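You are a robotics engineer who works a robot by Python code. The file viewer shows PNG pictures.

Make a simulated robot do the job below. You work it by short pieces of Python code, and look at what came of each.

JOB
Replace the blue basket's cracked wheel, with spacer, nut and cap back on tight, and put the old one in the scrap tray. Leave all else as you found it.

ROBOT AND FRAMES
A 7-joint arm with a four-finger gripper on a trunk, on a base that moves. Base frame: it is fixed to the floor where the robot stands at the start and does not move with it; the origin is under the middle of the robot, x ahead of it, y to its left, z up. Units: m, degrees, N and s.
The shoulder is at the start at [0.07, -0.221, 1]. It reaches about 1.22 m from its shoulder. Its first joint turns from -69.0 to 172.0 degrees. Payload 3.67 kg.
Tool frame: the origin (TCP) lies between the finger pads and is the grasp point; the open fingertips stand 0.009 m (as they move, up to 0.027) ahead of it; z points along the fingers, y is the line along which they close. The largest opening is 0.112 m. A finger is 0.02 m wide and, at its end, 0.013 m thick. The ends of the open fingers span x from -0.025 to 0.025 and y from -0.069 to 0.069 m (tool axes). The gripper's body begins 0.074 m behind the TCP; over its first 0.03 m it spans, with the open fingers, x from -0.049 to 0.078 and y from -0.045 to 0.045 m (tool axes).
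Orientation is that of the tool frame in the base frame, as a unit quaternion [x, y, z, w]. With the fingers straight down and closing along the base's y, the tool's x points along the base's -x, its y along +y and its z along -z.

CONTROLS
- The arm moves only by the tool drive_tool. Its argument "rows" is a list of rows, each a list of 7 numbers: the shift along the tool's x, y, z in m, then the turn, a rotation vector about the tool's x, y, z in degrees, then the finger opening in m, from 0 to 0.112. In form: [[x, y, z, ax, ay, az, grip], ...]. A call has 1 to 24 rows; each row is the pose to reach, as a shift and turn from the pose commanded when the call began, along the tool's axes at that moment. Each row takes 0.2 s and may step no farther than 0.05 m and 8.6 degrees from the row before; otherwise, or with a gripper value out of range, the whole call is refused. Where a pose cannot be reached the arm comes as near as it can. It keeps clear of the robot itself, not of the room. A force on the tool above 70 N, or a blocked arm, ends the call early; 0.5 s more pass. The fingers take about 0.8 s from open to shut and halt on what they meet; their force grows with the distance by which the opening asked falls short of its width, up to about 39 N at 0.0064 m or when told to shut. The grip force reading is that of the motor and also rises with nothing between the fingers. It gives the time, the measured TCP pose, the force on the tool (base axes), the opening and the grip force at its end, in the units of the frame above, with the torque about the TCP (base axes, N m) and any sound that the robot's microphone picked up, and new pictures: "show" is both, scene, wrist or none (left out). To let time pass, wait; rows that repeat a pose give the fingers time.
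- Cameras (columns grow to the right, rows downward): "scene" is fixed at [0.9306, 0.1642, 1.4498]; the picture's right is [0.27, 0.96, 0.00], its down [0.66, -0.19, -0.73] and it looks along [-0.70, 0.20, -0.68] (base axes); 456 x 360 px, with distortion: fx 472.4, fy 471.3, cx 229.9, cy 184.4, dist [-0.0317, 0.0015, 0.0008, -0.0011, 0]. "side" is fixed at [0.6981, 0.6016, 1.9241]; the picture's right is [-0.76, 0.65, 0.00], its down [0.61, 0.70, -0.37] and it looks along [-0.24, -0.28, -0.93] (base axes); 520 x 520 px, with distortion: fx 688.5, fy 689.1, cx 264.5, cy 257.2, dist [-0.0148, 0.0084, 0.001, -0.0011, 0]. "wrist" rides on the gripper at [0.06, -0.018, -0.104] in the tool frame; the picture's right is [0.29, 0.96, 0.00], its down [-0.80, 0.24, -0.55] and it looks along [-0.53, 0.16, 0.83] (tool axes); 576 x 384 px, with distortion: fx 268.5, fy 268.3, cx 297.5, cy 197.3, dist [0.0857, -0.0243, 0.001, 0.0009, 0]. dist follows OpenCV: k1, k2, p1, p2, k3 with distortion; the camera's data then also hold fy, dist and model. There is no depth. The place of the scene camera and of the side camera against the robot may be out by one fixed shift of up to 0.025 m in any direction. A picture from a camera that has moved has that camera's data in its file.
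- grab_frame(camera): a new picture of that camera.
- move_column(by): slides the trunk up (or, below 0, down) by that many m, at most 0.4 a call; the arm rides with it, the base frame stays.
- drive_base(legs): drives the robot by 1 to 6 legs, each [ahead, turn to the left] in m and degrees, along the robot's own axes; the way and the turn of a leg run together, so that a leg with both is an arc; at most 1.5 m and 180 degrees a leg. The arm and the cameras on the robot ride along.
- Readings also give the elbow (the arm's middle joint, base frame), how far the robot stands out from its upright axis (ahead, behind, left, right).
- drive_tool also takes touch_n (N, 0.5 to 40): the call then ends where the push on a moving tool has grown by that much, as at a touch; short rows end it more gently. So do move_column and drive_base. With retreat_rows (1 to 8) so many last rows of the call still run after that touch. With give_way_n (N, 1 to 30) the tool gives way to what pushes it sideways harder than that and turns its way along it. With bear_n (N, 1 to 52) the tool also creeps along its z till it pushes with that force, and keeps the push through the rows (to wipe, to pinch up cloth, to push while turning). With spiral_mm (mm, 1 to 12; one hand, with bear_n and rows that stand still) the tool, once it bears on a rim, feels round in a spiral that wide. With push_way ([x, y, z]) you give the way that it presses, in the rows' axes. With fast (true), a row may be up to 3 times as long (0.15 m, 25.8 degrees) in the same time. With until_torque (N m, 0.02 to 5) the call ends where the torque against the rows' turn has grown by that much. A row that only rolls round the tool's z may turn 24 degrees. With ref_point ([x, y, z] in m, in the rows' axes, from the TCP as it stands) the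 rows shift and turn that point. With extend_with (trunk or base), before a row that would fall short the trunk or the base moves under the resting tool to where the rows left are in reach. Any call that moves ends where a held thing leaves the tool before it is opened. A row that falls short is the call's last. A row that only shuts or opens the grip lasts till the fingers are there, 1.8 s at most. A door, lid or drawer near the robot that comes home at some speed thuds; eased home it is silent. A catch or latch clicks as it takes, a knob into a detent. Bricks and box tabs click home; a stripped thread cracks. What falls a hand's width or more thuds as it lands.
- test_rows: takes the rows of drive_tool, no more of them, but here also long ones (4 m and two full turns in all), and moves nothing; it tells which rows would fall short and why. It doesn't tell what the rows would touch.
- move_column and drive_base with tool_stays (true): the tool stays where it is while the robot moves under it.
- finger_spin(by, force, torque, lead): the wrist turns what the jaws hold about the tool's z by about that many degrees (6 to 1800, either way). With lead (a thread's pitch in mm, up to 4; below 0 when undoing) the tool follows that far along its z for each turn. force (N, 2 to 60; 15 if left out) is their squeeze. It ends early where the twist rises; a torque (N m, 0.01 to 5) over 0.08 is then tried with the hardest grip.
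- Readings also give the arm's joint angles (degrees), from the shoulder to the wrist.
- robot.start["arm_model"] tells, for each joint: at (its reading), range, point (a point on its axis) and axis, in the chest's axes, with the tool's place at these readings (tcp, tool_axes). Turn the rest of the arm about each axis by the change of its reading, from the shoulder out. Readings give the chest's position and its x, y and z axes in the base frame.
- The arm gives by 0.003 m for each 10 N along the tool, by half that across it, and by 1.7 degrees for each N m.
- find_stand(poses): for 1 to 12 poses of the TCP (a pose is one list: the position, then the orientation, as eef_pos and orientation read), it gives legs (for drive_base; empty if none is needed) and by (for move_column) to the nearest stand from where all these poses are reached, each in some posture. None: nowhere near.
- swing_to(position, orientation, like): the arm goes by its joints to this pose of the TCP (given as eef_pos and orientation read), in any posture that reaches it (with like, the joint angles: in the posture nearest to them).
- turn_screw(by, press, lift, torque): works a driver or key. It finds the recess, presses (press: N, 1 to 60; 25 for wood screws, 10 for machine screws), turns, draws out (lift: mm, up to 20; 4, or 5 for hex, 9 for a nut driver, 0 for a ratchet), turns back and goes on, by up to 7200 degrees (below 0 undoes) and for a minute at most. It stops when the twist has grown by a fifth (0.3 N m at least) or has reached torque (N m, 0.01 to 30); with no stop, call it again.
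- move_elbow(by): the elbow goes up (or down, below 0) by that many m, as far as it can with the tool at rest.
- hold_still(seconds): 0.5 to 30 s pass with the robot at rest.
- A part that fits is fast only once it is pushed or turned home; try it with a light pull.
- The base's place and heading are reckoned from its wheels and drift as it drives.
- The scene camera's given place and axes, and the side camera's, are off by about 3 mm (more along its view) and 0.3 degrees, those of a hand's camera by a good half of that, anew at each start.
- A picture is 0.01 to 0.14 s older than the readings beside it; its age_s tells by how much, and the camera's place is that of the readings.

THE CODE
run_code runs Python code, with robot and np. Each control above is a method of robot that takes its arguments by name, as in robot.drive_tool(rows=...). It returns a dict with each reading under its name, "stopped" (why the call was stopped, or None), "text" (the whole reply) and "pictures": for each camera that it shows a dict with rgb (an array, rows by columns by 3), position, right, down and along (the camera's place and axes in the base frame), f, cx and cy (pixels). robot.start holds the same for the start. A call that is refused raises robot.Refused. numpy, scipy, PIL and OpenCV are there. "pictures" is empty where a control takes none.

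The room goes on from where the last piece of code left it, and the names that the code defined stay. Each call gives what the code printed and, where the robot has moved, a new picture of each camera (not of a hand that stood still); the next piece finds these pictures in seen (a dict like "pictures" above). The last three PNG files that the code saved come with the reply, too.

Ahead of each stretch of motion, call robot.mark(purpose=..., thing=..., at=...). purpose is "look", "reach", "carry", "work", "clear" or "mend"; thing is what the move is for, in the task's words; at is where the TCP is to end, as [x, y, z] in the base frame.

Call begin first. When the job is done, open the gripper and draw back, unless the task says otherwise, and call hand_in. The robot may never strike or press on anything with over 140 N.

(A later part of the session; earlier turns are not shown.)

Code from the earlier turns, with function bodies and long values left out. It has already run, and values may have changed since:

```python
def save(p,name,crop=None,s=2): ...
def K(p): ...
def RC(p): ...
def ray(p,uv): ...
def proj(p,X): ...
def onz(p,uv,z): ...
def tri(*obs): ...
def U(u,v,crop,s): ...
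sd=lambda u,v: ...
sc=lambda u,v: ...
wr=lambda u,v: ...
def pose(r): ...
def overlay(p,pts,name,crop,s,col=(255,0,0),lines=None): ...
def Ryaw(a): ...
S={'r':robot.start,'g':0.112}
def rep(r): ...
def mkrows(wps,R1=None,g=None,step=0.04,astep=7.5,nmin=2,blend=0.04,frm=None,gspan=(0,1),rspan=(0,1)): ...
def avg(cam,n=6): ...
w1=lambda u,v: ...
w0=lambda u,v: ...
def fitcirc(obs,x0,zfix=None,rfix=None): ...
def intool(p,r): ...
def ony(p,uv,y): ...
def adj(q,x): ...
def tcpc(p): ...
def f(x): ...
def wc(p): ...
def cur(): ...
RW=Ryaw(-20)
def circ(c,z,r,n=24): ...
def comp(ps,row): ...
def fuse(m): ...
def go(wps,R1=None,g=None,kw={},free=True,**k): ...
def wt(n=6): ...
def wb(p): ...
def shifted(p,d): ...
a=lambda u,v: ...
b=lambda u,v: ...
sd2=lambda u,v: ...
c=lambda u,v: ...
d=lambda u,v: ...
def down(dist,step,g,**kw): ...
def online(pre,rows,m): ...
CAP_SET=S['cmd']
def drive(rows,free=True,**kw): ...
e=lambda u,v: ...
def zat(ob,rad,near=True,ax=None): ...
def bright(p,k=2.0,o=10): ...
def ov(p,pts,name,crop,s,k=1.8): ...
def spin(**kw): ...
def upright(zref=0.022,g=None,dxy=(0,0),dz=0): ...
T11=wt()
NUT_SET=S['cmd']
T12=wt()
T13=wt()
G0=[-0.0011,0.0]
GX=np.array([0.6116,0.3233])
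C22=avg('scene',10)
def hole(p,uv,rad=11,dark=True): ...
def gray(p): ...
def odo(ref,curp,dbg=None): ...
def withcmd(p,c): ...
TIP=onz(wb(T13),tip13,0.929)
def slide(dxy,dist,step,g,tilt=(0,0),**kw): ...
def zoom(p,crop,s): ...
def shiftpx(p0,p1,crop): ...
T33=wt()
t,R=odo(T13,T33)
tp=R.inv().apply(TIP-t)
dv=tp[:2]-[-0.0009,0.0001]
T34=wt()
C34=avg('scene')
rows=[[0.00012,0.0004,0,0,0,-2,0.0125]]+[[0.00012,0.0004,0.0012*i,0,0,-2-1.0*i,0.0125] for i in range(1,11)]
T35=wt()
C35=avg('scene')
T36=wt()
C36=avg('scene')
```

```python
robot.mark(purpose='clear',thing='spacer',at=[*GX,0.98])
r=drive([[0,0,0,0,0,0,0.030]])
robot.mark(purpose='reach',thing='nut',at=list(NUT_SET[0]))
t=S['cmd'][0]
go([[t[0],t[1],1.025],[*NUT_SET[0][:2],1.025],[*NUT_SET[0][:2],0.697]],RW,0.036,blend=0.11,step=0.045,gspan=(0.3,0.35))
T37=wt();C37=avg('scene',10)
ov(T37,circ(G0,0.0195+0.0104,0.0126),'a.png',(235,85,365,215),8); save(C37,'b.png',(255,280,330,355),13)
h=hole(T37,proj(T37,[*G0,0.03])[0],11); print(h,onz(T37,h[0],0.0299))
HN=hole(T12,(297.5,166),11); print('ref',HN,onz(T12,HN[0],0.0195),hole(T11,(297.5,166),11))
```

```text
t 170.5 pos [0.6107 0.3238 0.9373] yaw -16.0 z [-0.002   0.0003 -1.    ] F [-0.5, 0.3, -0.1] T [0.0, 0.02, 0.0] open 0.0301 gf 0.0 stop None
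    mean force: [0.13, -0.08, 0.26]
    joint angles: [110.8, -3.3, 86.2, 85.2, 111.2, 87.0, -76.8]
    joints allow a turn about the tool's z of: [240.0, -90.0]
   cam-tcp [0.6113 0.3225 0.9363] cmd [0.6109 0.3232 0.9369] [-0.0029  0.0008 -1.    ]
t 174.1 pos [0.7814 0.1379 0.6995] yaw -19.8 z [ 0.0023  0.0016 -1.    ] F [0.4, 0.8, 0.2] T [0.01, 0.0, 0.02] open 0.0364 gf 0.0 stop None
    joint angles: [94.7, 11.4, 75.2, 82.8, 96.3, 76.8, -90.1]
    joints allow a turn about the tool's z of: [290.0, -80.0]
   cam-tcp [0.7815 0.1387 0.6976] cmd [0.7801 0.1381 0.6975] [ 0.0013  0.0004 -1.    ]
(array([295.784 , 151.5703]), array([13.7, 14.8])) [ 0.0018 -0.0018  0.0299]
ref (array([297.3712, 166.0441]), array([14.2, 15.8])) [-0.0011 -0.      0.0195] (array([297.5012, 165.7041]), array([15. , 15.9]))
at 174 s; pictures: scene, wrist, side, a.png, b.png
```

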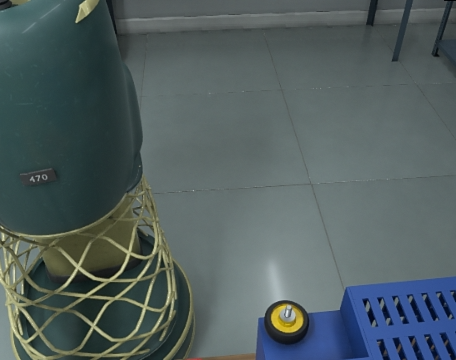

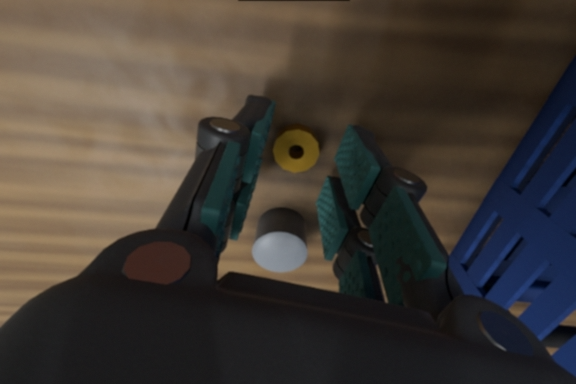

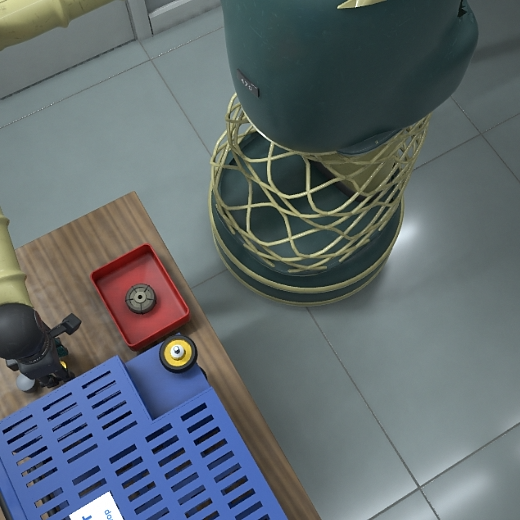

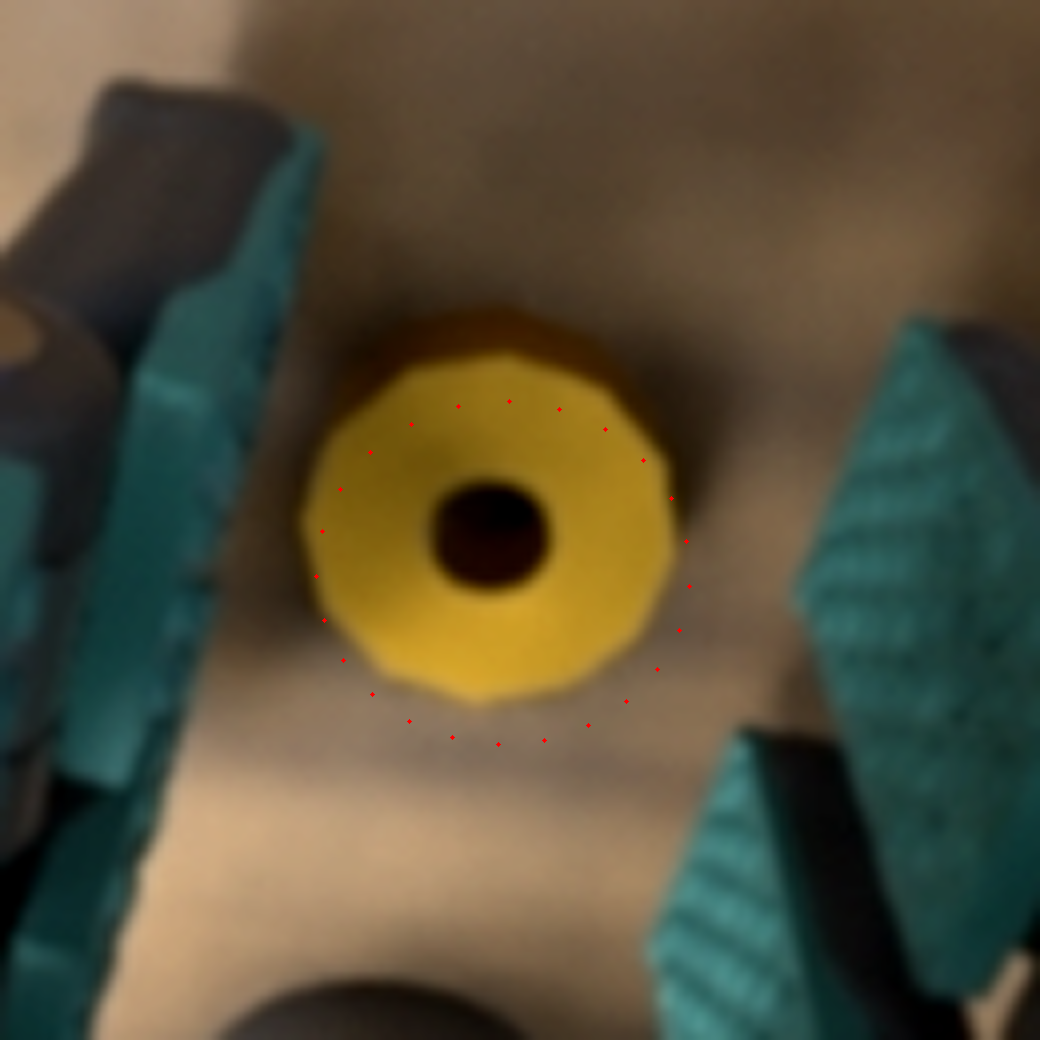

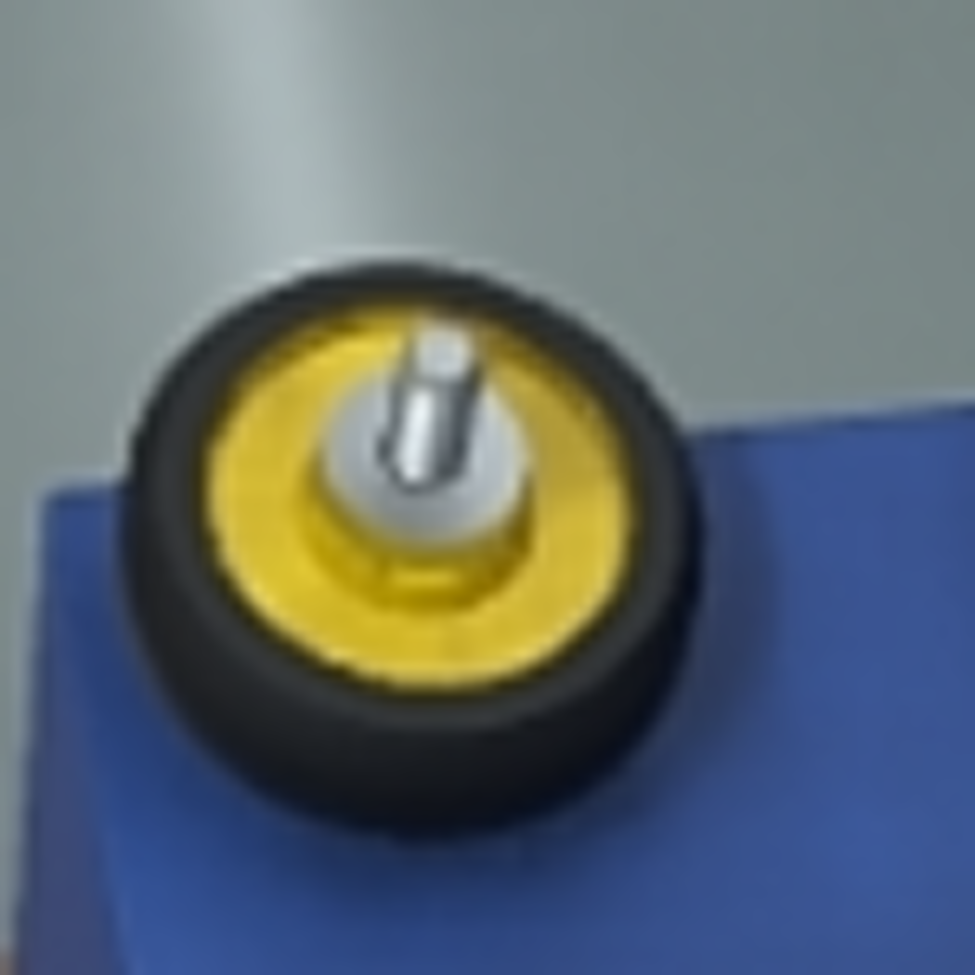

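```python
r=slide((0.0018,-0.0012),0.0105,0.0035,0.032)
T38=wt(); h=hole(T38,(297.5,165),11); dv=onz(T38,h[0],0.0205)-[-0.001,0,0.0205]; print(h,dv)
assert np.linalg.norm(dv)<0.002
r=drive([[dv[0]*.6,dv[1]*.6,0,0,0,0,0.018]],free=False)
T39=wt(); print(hole(T39,(297.5,165),11))
ov(T39,circ(G0,0.0205,0.0126),'a.png',(235,95,365,225),8)
```

```text
t 175.1 pos [0.7785 0.1376 0.6881] yaw -19.8 z [ 0.0023  0.0016 -1.    ] F [-0.5, -0.4, -0.1] T [0.01, 0.04, 0.01] open 0.0321 gf 0.1 stop None
    joint angles: [94.2, 11.5, 74.8, 83.2, 95.7, 76.1, -89.8]
    joints allow a turn about the tool's z of: [290.0, -80.0]
   cam-tcp [0.7788 0.1387 0.6872] cmd [0.7782 0.1377 0.6872] [ 0.0018  0.0007 -1.    ]
(array([296.9671, 165.8798]), array([14.2, 15.9])) [-0.0006 -0.0001  0.    ]
t 175.6 pos [0.7787 0.1373 0.6879] yaw -19.8 z [ 0.0023  0.0016 -1.    ] F [0.3, -0.1, 0.6] T [-0.04, 0.01, 0.01] open 0.0221 gf 19.0 stop None
    joint angles: [94.2, 11.5, 74.8, 83.1, 95.7, 76.1, -89.8]
    joints allow a turn about the tool's z of: [290.0, -80.0]
   cam-tcp [0.7789 0.1384 0.6871] cmd [0.7785 0.1376 0.6872] [ 0.0018  0.0007 -1.    ]
(array([297.4522, 165.2231]), array([14.1, 15.9]))
at 176 s; pictures: scene, wrist, side, a.png
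```

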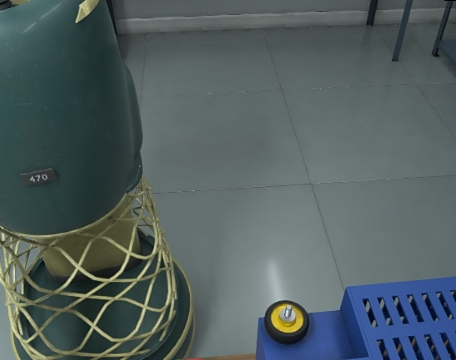

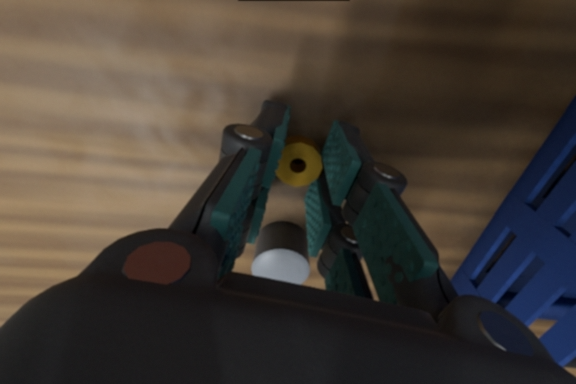

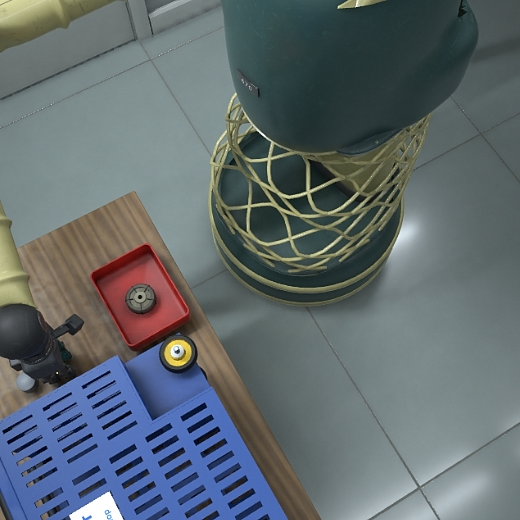

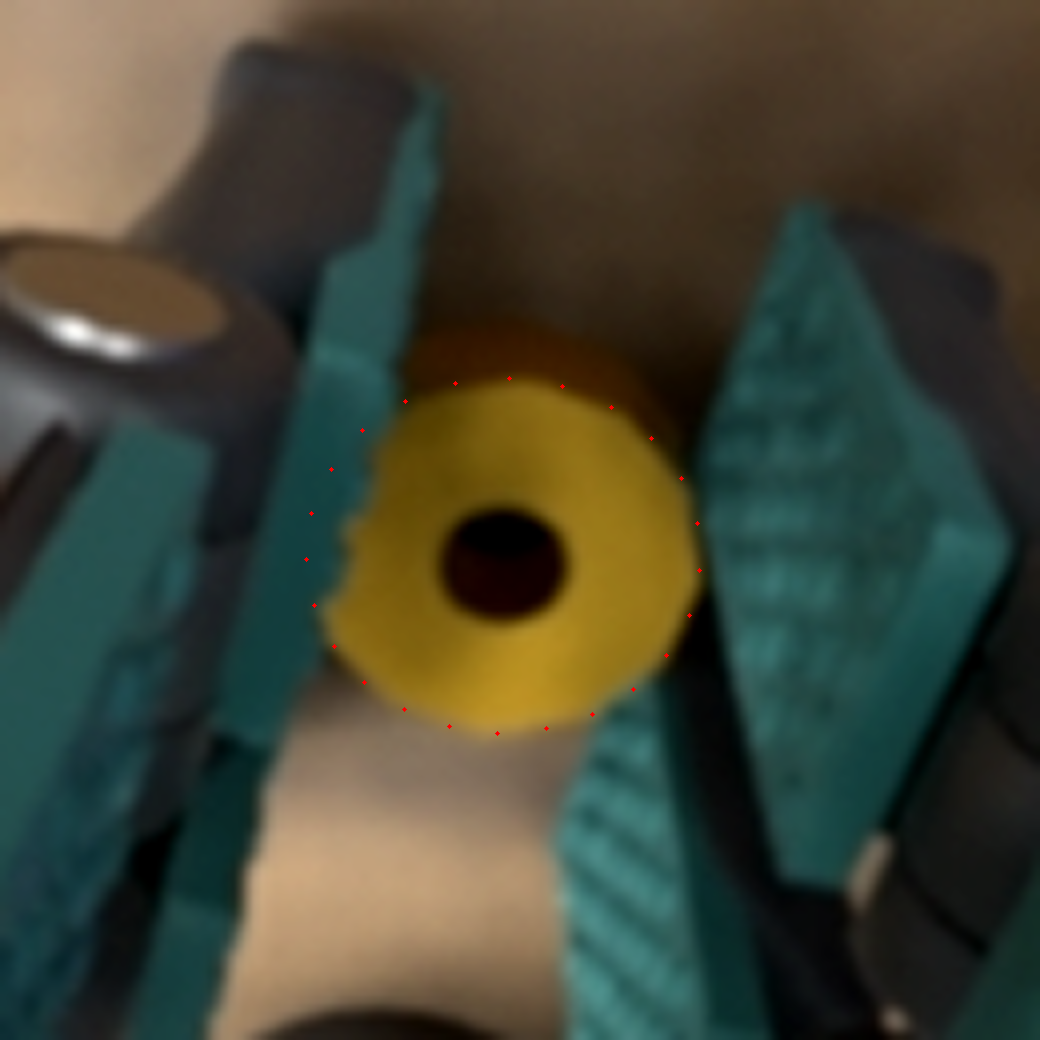

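```python
robot.mark(purpose='carry',thing='nut',at=[*GX,0.948])
t=S['cmd'][0]
go([[t[0],t[1],1.03],[*GX,1.03],[0.6116,0.3230,0.969]],RW,0.018,blend=0.11,step=0.045)
T40=wt(); t,R=odo(T13,T40); tp=R.inv().apply(TIP-t); print('tip in tool',tp,'z axis',R.apply([0,0,1]))
dv=tp[:2]-[-0.001,0.0001]
assert np.linalg.norm(dv)<0.004
r=slide(dv*0.8,tp[2]-0.033,0.002,0.018)
T41=wt(); t,R=odo(T13,T41); tp=R.inv().apply(TIP-t); print('tip in tool',tp,'z axis',R.apply([0,0,1]))
dv=tp[:2]-[-0.001,0.0001]
assert np.linalg.norm(dv)<0.001
r=slide(dv*0.7,0.02,0.002,0.018,touch_n=3)
T42=wt();C42=avg('scene')
ov(T42,circ(G0,0.0205,0.0126),'a.png',(235,95,365,225),8);save(C42,'b.png',(240,250,350,360),9)
```

```text
t 179.3 pos [0.6123 0.3227 0.9699] yaw -20.4 z [-0.002   0.0004 -1.    ] F [0.7, -0.2, 0.2] T [-0.02, 0.01, 0.0] open 0.0221 gf 18.2 stop None
    joint angles: [112.9, -3.4, 87.1, 83.7, 113.3, 88.4, -73.5]
    joints allow a turn about the tool's z of: [230.0, -100.0]
   cam-tcp [0.6125 0.325  0.9684] cmd [0.6118 0.3232 0.969 ] [-0.0003  0.0002 -1.    ]
  odo n 35 med res px 0.29264515578904593 dt [ 0.0012  0.0004 -0.0012] dr [ 0.0932 -0.0579 -0.3063]
tip in tool [-0.0004 -0.0006  0.0388] z axis [ 0.0007  0.0018 -1.    ]
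t 180.3 pos [0.6105 0.3237 0.9634] yaw -20.4 z [-0.002   0.0004 -1.    ] F [-0.7, -0.3, -0.3] T [0.02, -0.03, -0.01] open 0.0221 gf 17.8 stop None
    joint angles: [112.7, -3.4, 86.9, 84.1, 113.1, 88.0, -73.2]
    joints allow a turn about the tool's z of: [230.0, -100.0]
   cam-tcp [0.6116 0.3234 0.9622] cmd [0.6111 0.3229 0.9631] [-0.0006  0.0004 -1.    ]
  odo n 42 med res px 0.2840617107455472 dt [ 0.0016  0.     -0.0006] dr [ 0.1339 -0.0164 -0.2415]
tip in tool [-0.0005  0.0001  0.0336] z axis [-0.0003  0.0027 -1.    ]
t 182.6 pos [0.6106 0.3223 0.9488] yaw -20.4 z [-0.002   0.0004 -1.    ] F [-0.8, 0.4, 0.6] T [0.0, 0.0, 0.02] open 0.0221 gf 17.7 stop stopped in row 9: the force on the tool changed by as much as was asked; the commanded pose now lies on the row's line, as far along as the tool got
    joint angles: [111.9, -3.3, 86.2, 84.8, 112.3, 87.1, -72.9]
    joints allow a turn about the tool's z of: [230.0, -100.0]
    stopped in row 9: the force on the tool changed by as much as was asked; the commanded pose now lies on the row's line, as far along as the tool got
   cam-tcp [0.6123 0.3227 0.9487] cmd [0.6107 0.3231 0.9487] [-0.0006  0.0004 -1.    ]
at 183 s; pictures: scene, wrist, side, a.png, b.png
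```

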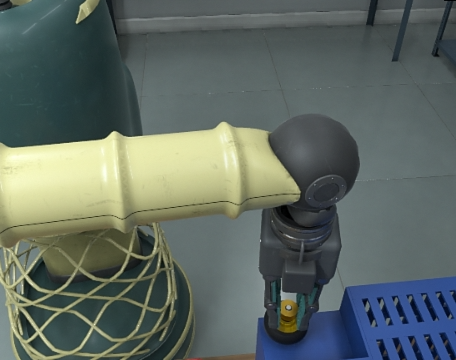

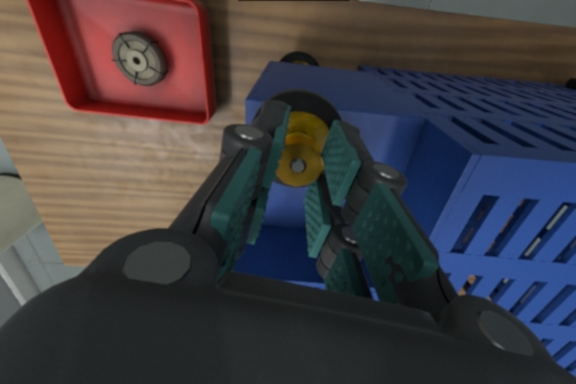

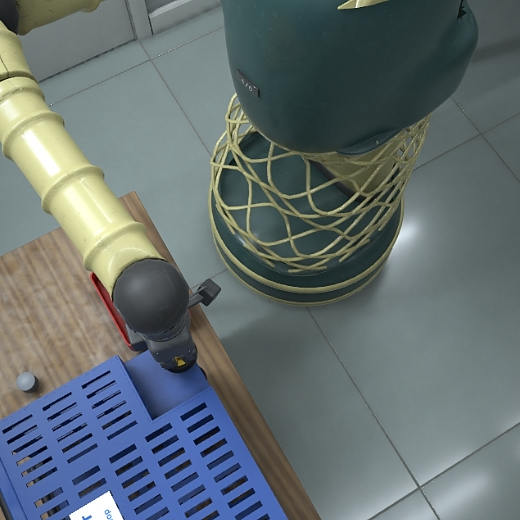

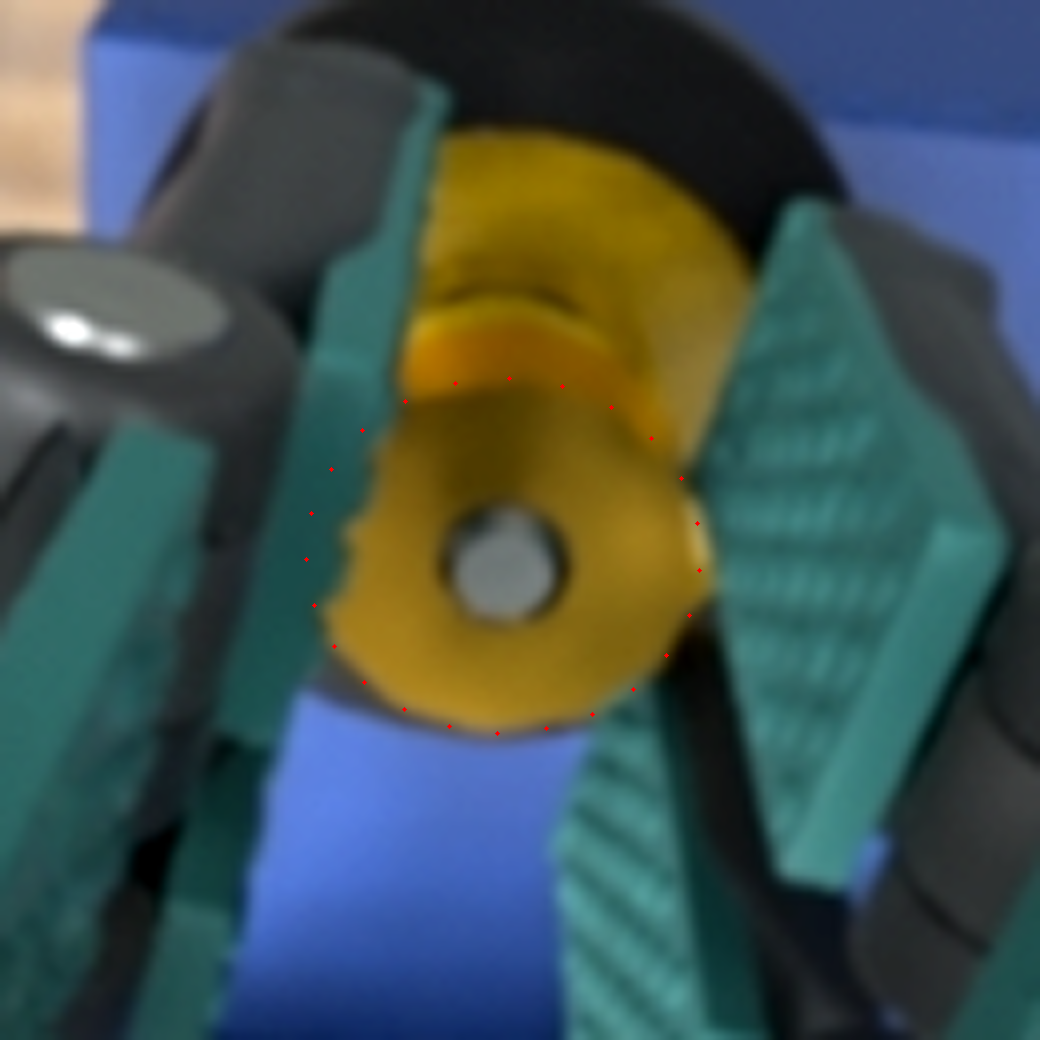

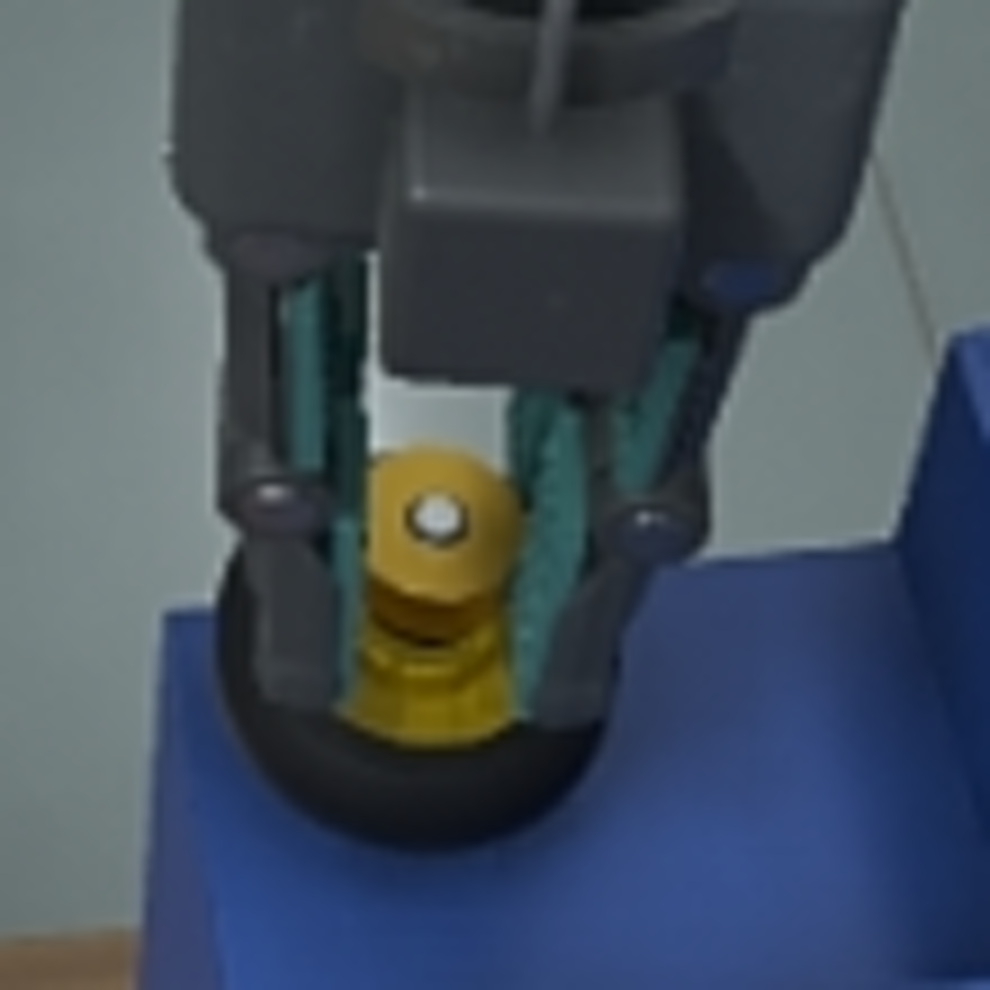

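```python
robot.mark(purpose='work',thing='nut',at=[*GX,0.9425])
r=spin(by=720,force=15,torque=0.08,lead=1.5)
T43=wt();C43=avg('scene')
ov(T43,circ(G0,0.0205,0.0126),'a.png',(235,95,365,225),8);save(C43,'b.png',(240,250,350,360),9)
print('basket shift px',shiftpx(C22,C43,(355,275,450,358)))
```

```text
t 207.3 pos [0.6096 0.3231 0.9474] yaw 159.6 z [-0.0048  0.007  -1.    ] F [0.4, -1.2, 0.4] T [0.0, 0.01, -0.01] open 0.0334 gf 0.1 stop None
    mean force: [0.4, -0.21, 0.64]
    joint angles: [127.0, -6.5, 69.0, 85.0, 131.5, 72.4, 98.2]
    fingers rolled: 720.0
    strokes: 5
   cam-tcp [0.6101 0.3231 0.9463] [-0.0074  0.0085 -0.9999]
basket shift px [-0.5034 -0.548 ]
at 207 s; pictures: scene, wrist, side, a.png, b.png
```

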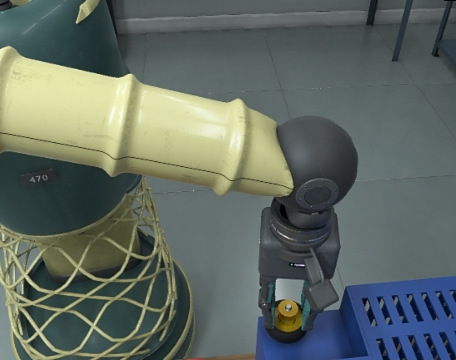

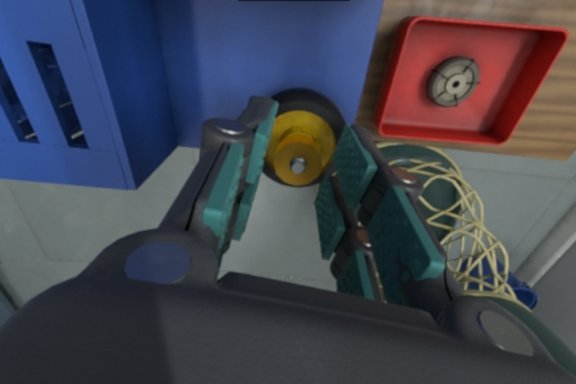

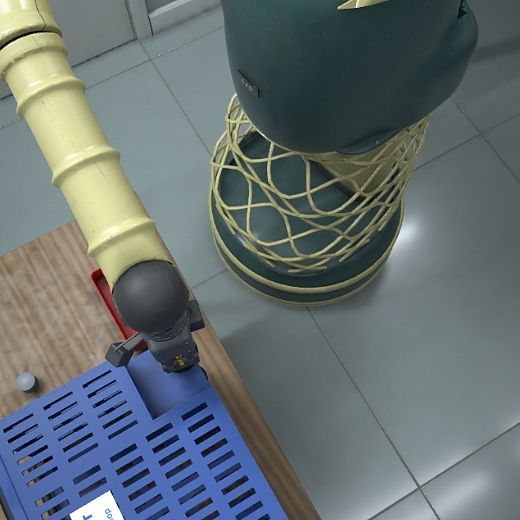

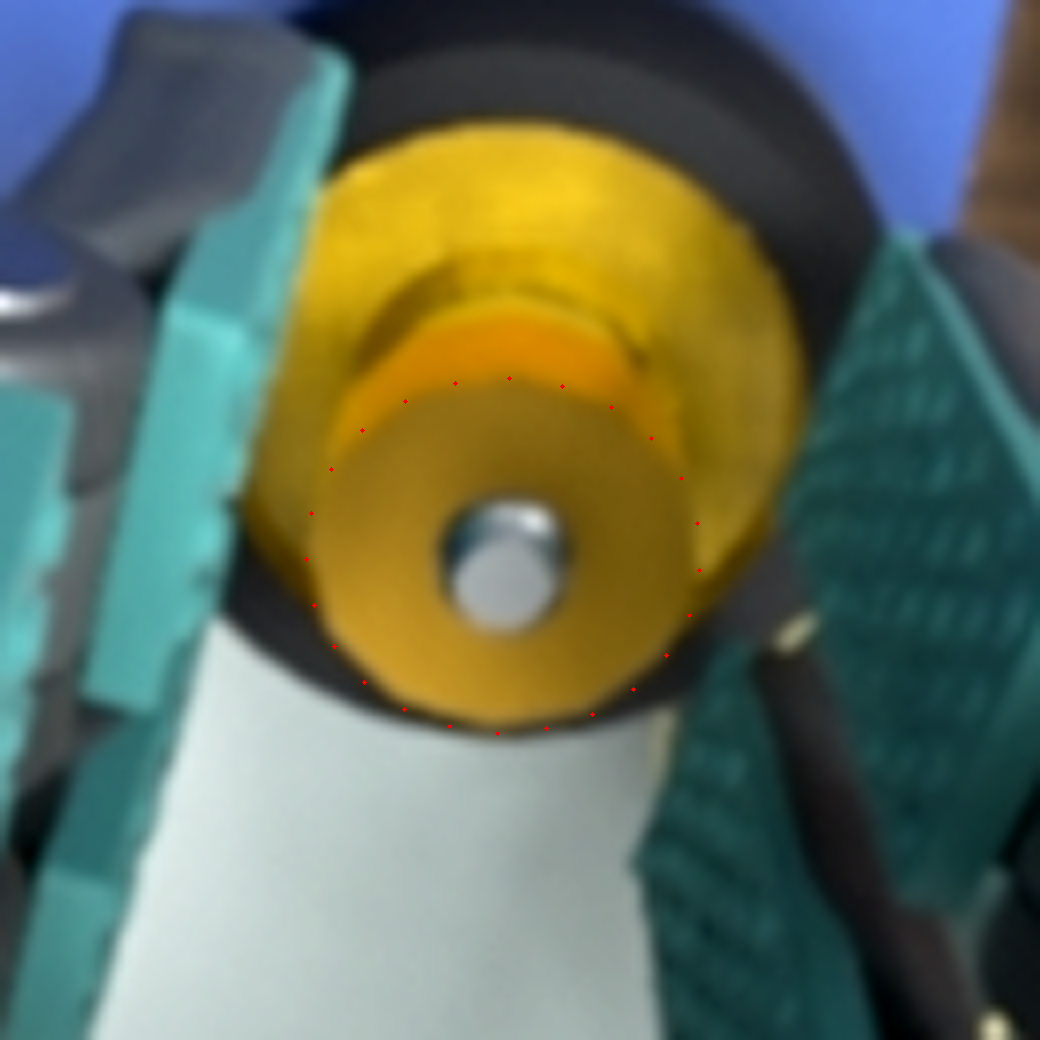

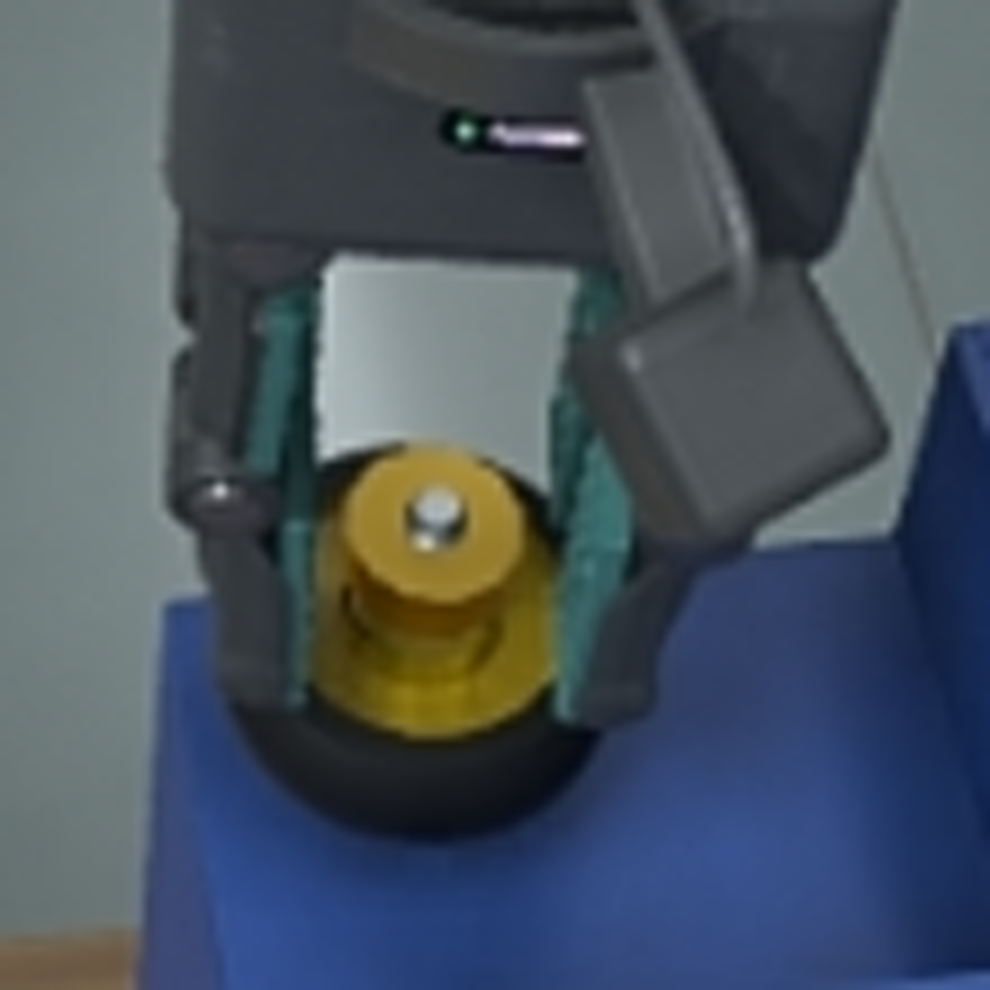

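```python
r=spin(by=1260,force=15,torque=0.6,lead=1.5)
T44=wt();C44=avg('scene')
ov(T44,circ(G0,0.0205,0.0126),'a.png',(235,95,365,225),8);save(C44,'b.png',(240,250,350,360),9)
print('basket shift px',shiftpx(C22,C44,(355,275,450,358)))
```

```text
t 242.8 pos [0.6087 0.3236 0.9441] yaw 175.6 z [-0.0074  0.0163 -0.9998] F [-0.1, -0.1, 0.0] T [0.0, -0.01, 0.01] open 0.0331 gf 0.1 stop the twist at the wrist rose to the torque asked for
    mean force: [-0.47, 0.59, 0.11]
    joint angles: [122.1, -4.9, 74.3, 85.5, 124.8, 75.8, 85.9]
    fingers rolled: 739.0
    strokes: 6
    stopped: the twist at the wrist rose to the torque asked for
   cam-tcp [0.6092 0.3241 0.9411] [-0.008   0.0186 -0.9998]
basket shift px [-0.0697 -0.8812]
at 243 s; pictures: scene, wrist, side, a.png, b.png
```

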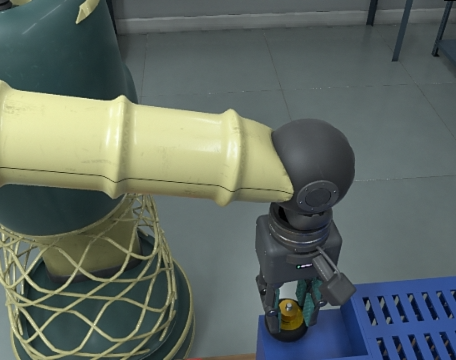

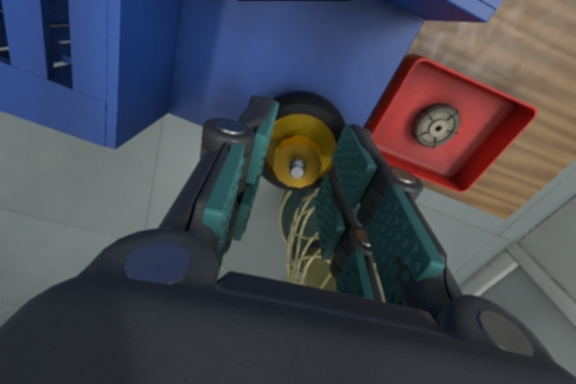

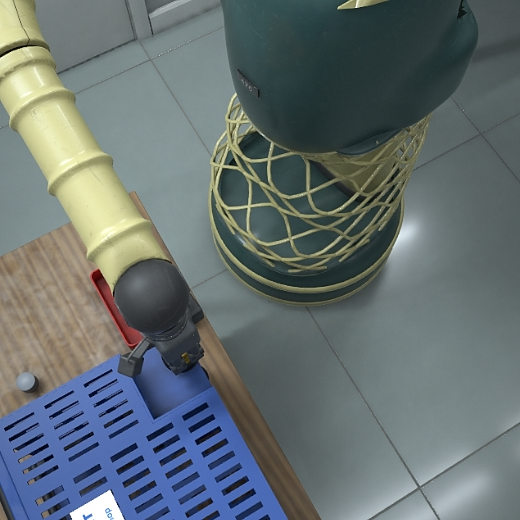

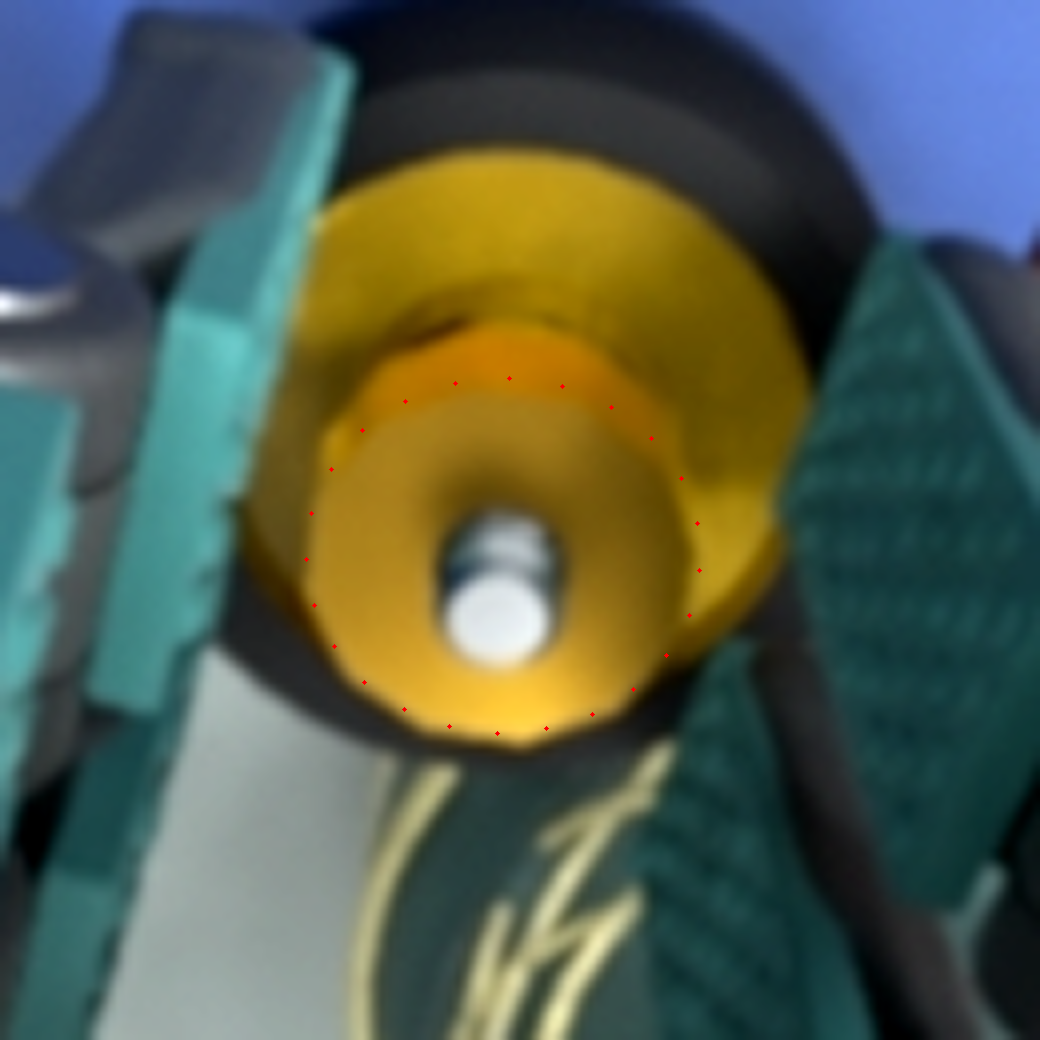

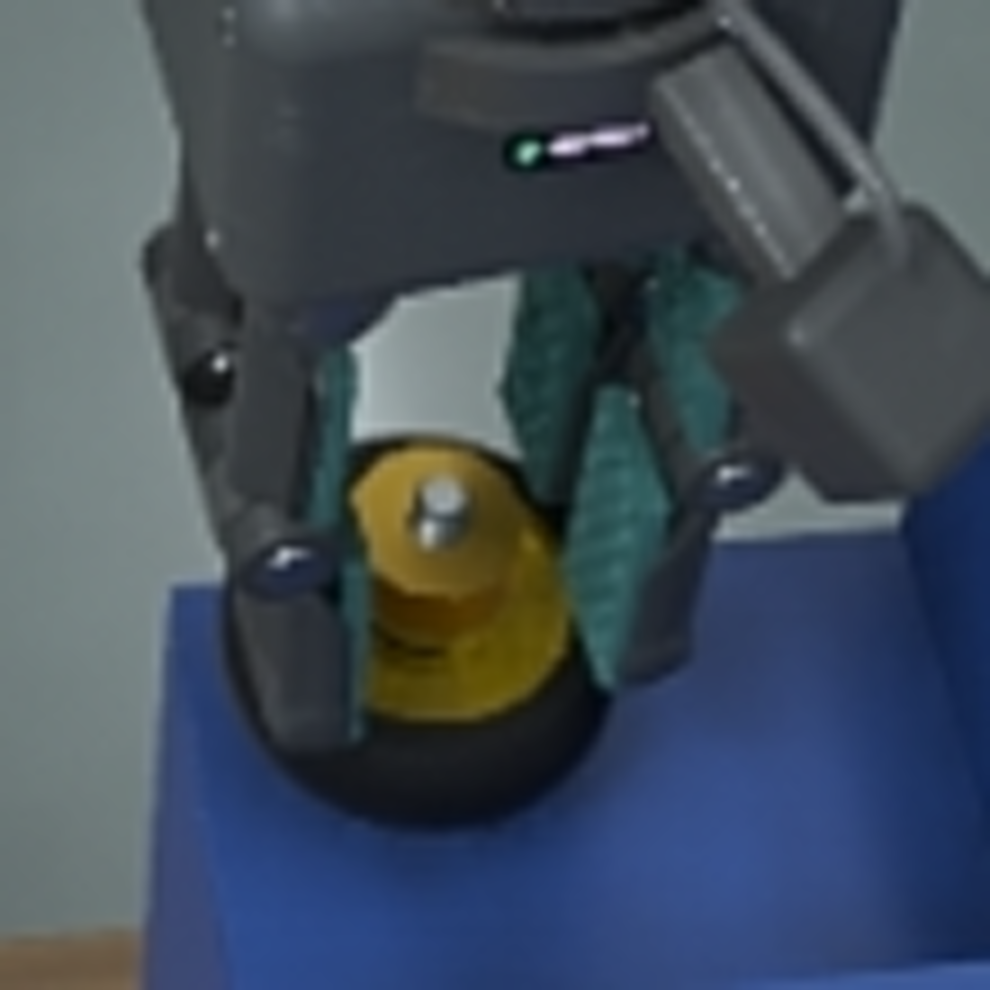

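```python
robot.mark(purpose='reach',thing='cap',at=list(CAP_SET[0]))
t=S['cmd'][0]
rows=mkrows([[t[0],t[1],1.035],[*CAP_SET[0][:2],1.035],[*CAP_SET[0][:2],0.722]],RW,0.05,frm=S['cmd'],blend=0.11,step=0.045,astep=8.3,gspan=(0.2,0.6))
print(len(rows),np.round(rows[-1],3),robot.test_rows(rows=rows)['text'])
assert rows[-1][5]<0
drive(rows)
T45=wt();C45=avg('scene',10);D45=avg('side',10)
ov(T45,circ(G0,0.008+S['cmd'][0][2]-0.6885,0.0174),'a.png',(235,85,365,215),8); save(C45,'b.png',(255,280,330,355),13);save(D45,'c.png',(150,322,215,387),14)
```

```text
23 [   0.247    0.185    0.215   -0.975   -1.365 -164.283    0.05 ] every row is in reach
t 248.4 pos [0.8398 0.1247 0.7236] yaw -20.0 z [ 0.0043  0.0013 -1.    ] F [-0.1, 0.4, 0.2] T [-0.02, 0.0, 0.0] open 0.0484 gf 0.1 stop None
    joint angles: [93.1, 10.5, 79.6, 73.9, 95.5, 81.2, -97.3]
    joints allow a turn about the tool's z of: [270.0, -70.0]
   cam-tcp [0.84   0.1257 0.7212] cmd [0.8399 0.125  0.7222] [ 0.0025  0.001  -1.    ]
at 248 s; pictures: scene, wrist, side, a.png, b.png, c.png
```

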